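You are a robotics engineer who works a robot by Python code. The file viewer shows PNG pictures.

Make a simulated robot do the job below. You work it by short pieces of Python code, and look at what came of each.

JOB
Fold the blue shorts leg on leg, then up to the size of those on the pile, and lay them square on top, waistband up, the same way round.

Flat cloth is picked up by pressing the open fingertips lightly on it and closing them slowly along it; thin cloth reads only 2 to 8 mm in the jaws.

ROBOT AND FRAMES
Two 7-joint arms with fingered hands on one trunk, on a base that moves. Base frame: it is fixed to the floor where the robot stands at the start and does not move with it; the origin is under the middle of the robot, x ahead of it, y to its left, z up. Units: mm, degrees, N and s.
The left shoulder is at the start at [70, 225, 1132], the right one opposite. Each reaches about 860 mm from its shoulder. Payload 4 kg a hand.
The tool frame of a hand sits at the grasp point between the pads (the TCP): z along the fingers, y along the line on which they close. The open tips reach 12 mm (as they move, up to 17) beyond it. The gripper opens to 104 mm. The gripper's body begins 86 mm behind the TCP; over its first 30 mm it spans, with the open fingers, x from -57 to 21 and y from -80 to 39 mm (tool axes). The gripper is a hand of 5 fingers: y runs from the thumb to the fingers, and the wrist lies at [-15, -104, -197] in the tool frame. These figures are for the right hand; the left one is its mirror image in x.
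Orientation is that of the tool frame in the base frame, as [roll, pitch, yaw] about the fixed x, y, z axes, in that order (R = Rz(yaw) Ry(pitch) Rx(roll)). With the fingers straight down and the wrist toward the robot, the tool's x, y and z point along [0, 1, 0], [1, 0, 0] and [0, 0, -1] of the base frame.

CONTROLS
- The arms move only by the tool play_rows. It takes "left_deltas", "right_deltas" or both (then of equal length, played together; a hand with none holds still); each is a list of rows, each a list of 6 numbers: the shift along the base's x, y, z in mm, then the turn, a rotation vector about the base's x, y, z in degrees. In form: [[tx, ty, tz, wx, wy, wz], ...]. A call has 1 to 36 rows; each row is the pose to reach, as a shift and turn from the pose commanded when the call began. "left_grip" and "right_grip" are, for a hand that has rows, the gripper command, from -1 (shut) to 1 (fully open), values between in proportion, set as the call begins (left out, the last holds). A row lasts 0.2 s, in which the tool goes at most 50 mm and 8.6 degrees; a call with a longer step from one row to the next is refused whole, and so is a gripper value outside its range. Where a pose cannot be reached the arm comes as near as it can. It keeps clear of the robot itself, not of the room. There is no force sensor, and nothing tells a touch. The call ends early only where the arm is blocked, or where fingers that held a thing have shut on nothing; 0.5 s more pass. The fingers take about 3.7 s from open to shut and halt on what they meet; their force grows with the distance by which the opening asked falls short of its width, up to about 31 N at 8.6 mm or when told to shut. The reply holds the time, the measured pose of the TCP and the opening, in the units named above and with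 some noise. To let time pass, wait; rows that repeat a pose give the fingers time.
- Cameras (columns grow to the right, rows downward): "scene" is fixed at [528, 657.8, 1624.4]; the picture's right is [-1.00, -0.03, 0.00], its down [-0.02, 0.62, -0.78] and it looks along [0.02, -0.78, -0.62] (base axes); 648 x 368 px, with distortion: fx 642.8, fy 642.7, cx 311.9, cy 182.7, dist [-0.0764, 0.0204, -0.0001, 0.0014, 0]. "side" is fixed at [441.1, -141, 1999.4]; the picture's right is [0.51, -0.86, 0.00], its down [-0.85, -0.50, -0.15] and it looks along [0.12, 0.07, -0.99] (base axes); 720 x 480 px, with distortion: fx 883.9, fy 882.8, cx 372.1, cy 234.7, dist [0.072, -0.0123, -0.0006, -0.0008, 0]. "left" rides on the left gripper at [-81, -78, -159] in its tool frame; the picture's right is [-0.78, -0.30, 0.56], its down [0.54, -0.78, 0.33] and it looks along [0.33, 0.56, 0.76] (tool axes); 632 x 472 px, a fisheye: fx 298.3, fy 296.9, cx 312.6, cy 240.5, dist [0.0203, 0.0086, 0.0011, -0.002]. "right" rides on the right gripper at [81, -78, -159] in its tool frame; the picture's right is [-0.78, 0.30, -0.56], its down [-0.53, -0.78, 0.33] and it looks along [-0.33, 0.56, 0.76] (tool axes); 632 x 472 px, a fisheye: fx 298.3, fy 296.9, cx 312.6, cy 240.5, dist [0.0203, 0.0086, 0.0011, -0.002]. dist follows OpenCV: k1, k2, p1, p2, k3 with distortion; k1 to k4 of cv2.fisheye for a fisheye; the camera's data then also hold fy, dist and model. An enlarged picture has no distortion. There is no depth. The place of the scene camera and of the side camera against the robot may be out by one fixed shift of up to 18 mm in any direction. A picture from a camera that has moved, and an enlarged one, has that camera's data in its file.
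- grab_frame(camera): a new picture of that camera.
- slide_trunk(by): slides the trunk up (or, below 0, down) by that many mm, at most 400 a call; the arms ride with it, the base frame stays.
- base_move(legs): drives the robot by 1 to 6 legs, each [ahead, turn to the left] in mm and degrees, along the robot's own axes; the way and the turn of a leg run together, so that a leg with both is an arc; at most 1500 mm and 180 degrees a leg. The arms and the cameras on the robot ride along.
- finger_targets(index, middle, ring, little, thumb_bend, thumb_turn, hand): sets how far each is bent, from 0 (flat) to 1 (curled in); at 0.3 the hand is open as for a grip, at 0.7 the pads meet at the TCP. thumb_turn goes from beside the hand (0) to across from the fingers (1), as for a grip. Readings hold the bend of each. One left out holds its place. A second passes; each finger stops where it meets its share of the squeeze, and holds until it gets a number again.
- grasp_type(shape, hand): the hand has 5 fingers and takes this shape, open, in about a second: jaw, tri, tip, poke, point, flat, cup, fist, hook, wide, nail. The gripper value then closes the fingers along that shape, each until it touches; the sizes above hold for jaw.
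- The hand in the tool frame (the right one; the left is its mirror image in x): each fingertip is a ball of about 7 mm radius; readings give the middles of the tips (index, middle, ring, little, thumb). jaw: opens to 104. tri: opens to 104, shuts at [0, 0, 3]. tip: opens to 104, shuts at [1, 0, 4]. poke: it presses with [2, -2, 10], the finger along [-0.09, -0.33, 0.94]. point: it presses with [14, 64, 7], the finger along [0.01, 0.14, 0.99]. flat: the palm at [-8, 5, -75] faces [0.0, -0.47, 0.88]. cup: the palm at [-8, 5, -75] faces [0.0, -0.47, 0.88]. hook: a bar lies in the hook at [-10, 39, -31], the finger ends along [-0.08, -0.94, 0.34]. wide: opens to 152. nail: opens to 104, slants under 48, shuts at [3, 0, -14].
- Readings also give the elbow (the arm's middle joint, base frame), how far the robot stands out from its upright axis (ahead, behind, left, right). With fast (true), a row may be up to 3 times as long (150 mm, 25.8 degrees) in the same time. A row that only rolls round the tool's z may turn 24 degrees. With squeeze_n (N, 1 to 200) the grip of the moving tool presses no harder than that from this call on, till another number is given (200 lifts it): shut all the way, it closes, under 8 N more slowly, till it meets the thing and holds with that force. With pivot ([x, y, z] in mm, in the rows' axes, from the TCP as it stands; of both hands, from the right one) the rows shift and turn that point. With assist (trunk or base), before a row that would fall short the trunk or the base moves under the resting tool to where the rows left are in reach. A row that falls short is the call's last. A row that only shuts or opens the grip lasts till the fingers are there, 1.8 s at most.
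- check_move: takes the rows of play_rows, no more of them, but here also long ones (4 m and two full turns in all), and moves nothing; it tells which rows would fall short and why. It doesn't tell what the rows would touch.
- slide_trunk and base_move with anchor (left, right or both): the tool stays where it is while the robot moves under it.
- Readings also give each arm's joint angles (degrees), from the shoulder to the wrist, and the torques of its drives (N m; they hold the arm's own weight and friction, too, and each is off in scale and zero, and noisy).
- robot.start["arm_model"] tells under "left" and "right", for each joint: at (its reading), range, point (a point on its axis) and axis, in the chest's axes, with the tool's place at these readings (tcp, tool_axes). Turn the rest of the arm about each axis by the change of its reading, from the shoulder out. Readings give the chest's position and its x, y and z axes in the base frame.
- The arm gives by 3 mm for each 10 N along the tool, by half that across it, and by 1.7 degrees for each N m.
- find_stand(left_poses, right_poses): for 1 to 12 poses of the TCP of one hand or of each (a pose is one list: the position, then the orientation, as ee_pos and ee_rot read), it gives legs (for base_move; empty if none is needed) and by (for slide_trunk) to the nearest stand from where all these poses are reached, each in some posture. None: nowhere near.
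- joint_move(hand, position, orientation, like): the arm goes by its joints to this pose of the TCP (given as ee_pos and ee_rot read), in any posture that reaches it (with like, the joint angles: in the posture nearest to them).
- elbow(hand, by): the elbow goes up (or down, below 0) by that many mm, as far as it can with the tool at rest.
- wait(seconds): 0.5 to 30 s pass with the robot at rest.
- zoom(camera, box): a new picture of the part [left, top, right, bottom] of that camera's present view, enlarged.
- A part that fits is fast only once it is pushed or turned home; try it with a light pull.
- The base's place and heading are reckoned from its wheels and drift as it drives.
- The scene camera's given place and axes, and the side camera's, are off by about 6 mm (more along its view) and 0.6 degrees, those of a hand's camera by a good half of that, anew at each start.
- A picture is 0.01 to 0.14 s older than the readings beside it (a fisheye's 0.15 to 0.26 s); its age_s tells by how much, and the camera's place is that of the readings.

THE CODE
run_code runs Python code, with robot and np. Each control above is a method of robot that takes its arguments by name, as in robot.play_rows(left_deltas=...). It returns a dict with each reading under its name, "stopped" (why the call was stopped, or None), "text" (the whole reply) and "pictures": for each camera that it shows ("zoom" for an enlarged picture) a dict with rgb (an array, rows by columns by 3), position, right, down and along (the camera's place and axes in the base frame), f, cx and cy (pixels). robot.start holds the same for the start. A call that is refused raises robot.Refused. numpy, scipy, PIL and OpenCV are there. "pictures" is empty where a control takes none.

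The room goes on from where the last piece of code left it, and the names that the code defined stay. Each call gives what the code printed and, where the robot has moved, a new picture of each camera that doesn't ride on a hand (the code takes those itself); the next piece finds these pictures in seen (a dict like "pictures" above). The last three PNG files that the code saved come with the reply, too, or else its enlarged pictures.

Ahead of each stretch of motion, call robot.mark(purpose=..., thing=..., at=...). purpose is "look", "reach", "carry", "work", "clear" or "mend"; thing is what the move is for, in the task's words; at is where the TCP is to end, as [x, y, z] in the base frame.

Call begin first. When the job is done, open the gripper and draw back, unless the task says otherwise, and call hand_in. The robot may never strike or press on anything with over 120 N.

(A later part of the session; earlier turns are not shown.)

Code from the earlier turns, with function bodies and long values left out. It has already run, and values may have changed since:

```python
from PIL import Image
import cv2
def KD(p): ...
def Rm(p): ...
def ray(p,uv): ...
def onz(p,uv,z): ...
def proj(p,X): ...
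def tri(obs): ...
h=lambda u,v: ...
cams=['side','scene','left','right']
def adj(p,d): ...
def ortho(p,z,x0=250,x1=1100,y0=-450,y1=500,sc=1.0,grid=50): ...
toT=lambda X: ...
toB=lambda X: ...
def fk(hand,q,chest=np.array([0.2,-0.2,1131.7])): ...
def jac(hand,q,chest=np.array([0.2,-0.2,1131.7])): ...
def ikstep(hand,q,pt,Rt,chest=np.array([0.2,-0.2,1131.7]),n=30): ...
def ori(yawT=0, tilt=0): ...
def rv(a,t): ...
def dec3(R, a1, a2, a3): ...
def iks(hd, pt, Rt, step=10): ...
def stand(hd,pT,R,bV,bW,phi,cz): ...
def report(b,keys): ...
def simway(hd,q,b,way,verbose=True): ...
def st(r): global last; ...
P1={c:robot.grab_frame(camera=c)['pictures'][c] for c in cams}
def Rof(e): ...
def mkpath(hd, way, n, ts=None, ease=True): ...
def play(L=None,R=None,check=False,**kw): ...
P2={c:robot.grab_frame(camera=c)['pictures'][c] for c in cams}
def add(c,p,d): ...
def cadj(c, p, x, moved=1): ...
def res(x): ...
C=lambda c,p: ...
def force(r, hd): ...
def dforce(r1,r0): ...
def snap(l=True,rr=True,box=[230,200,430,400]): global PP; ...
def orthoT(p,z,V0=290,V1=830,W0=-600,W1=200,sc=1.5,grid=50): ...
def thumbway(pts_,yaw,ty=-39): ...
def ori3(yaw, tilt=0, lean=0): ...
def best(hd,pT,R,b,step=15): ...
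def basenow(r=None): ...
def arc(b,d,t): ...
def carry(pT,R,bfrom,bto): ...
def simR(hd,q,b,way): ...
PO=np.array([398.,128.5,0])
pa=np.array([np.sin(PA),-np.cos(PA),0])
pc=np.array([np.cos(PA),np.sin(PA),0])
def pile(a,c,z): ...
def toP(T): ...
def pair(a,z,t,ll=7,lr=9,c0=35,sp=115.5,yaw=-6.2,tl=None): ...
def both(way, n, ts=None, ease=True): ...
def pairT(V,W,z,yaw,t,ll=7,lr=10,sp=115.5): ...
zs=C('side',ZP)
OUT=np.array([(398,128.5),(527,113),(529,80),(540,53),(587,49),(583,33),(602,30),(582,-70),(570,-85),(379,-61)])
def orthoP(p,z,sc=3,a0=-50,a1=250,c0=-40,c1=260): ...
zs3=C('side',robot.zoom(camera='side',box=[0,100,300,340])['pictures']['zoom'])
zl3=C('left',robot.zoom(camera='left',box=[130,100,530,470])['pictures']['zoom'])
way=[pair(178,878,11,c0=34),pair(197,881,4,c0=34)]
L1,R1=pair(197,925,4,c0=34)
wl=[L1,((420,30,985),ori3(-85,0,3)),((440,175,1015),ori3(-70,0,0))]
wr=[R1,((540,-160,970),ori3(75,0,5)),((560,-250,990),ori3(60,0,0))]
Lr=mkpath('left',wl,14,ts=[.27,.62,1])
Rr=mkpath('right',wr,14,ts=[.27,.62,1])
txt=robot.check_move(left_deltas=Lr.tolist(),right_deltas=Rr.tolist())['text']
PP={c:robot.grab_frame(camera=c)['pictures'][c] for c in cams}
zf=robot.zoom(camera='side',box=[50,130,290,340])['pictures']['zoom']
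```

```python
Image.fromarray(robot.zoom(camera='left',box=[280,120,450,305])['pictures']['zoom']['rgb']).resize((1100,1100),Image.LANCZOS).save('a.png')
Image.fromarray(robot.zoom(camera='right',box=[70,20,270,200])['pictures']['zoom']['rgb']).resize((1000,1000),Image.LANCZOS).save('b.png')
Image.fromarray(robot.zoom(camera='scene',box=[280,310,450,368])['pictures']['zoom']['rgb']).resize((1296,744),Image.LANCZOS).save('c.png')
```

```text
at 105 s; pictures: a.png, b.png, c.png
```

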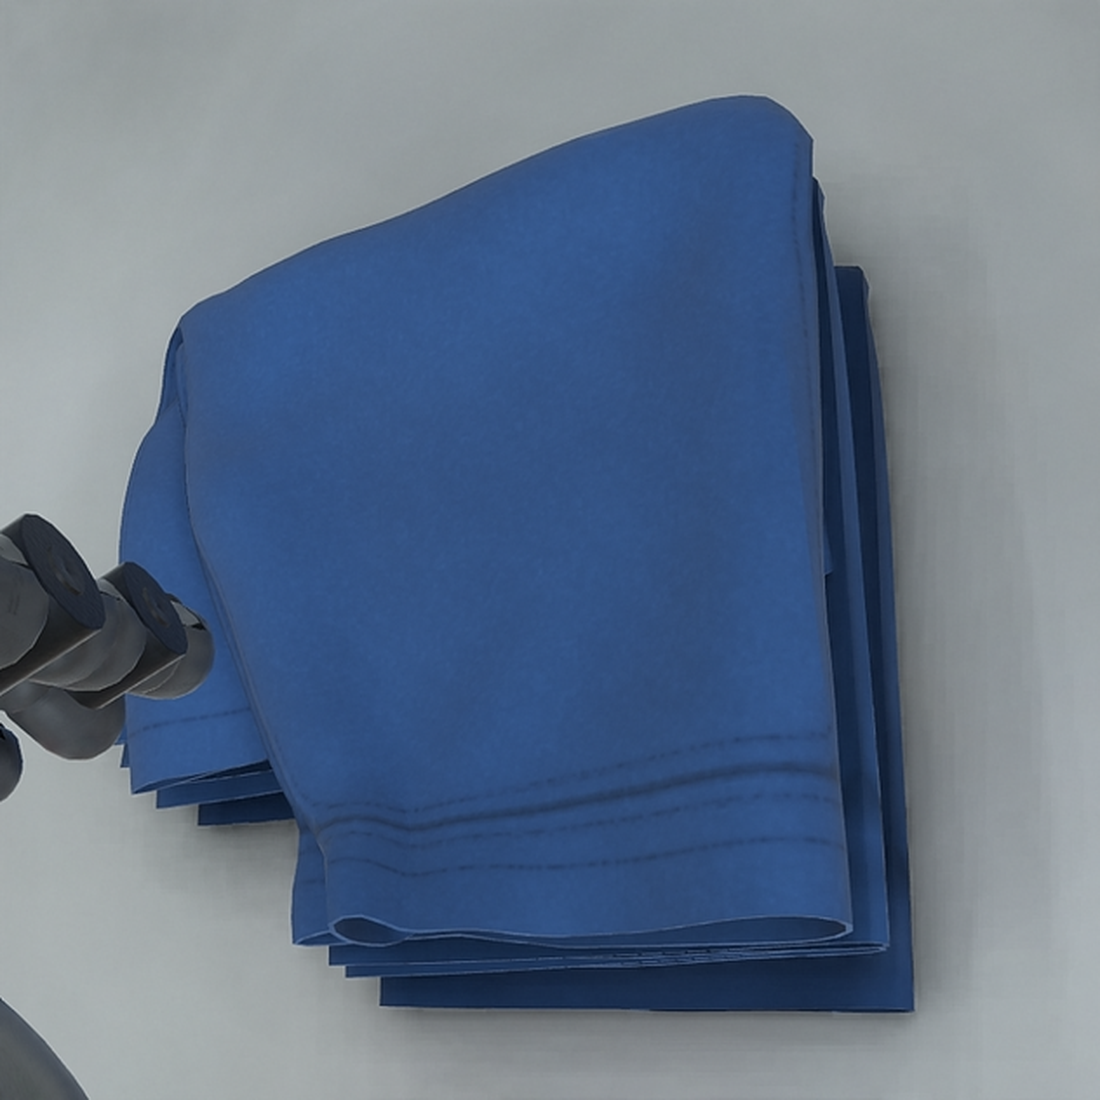

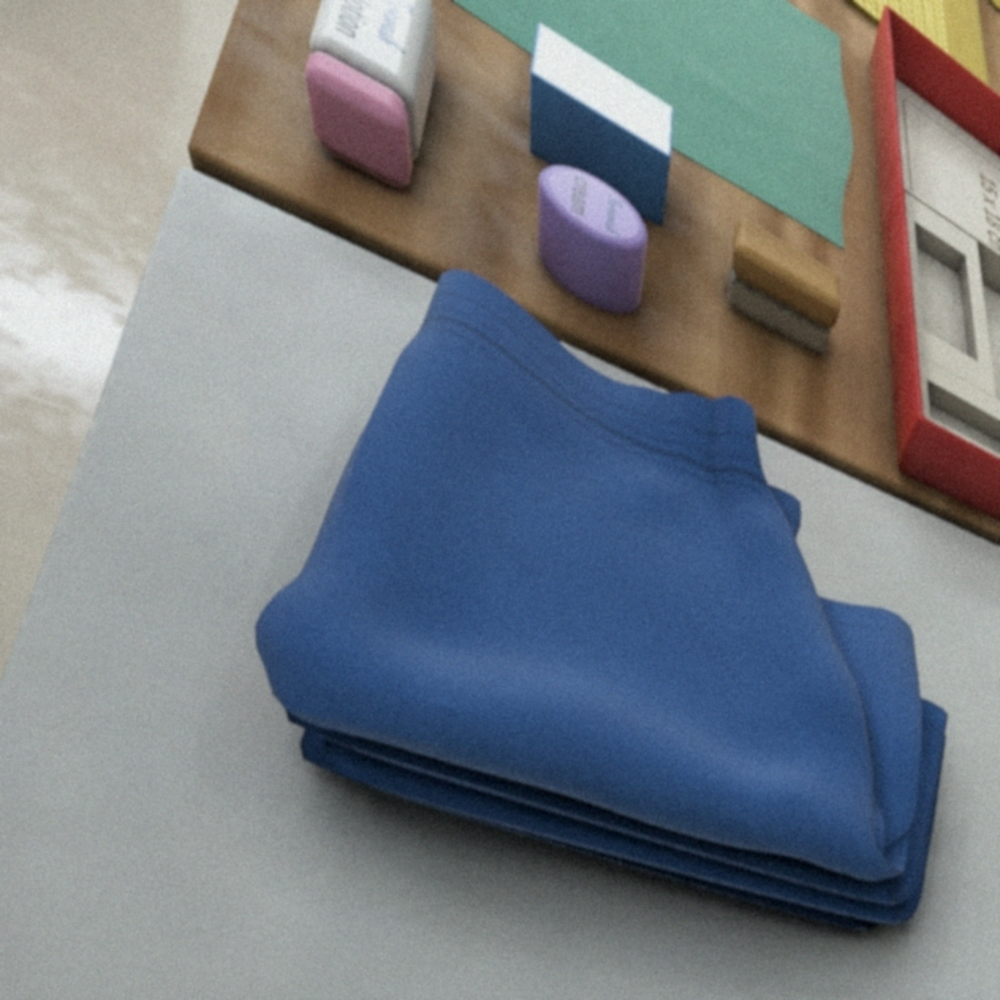

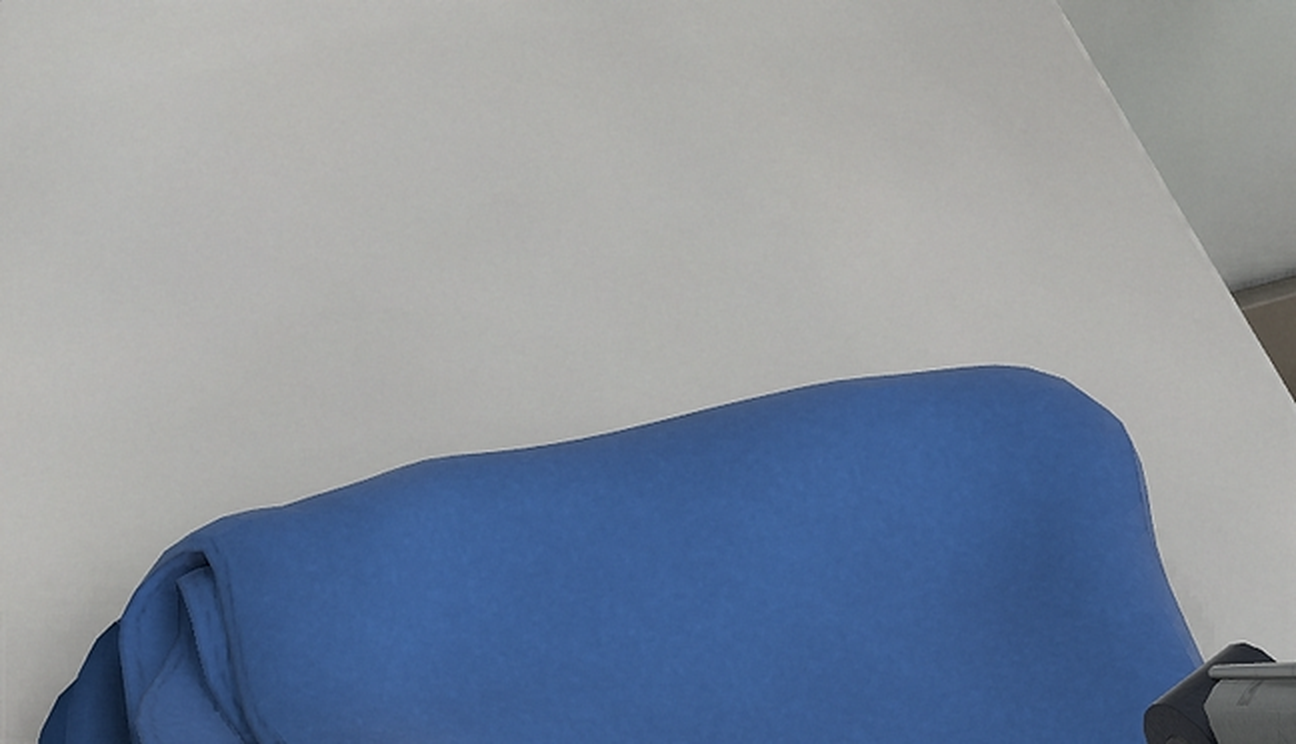

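```python
zc=C('scene',robot.zoom(camera='scene',box=[280,310,450,368])['pictures']['zoom'])
def ona(p,uv,a):
    d=ray(p,uv)[0];o=np.array(p['position']);n=toB(pa);t=(a-(o-toB(PO))@n)/(d@n);return toP(toT(o+t*d))
for uv in[(500,183),(420,190),(300,219),(215,230),(115,259)]:print(uv,ona(zc,uv,187))
print('pile before',[ona(zs_,uv,187).round().tolist() for zs_ in [C('scene',P2['scene'])] for uv in[(400,347.5),(350,355),(305,363)]])
a_=P1['side']['rgb'].astype(int);b_=robot.grab_frame(camera='side')['pictures']['side']['rgb'].astype(int)
Image.fromarray(np.hstack([a_[0:340,0:300],b_[0:340,0:300]]).astype(np.uint8)).resize((1200,680),Image.LANCZOS).save('a.png')
```

```text
(500, 183) [187.   22.8 888.4]
(420, 190) [187.   54.5 891.9]
(300, 219) [187.  100.6 885.7]
(215, 230) [187.  133.2 887.2]
(115, 259) [187.  170.9 879.3]
pile before [[187.0, 36.0, 854.0], [187.0, 112.0, 856.0], [187.0, 178.0, 854.0]]
at 108 s; pictures: a.png
```

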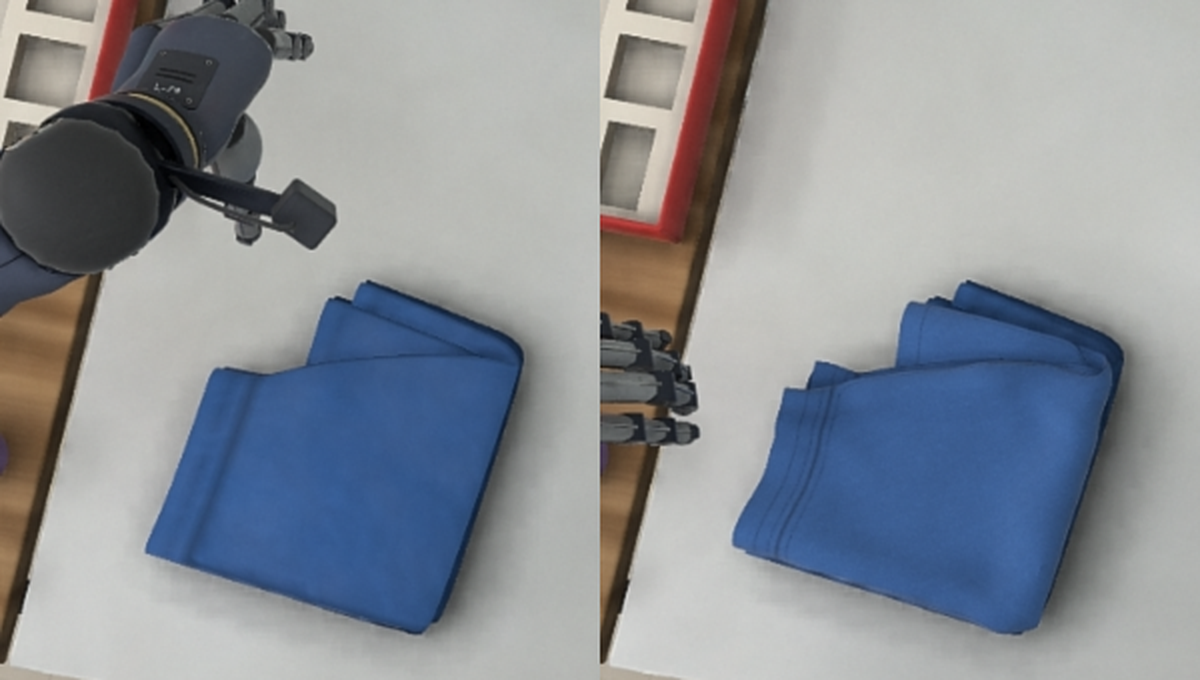

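Request:
hand_in()

```text
Handed in.
```

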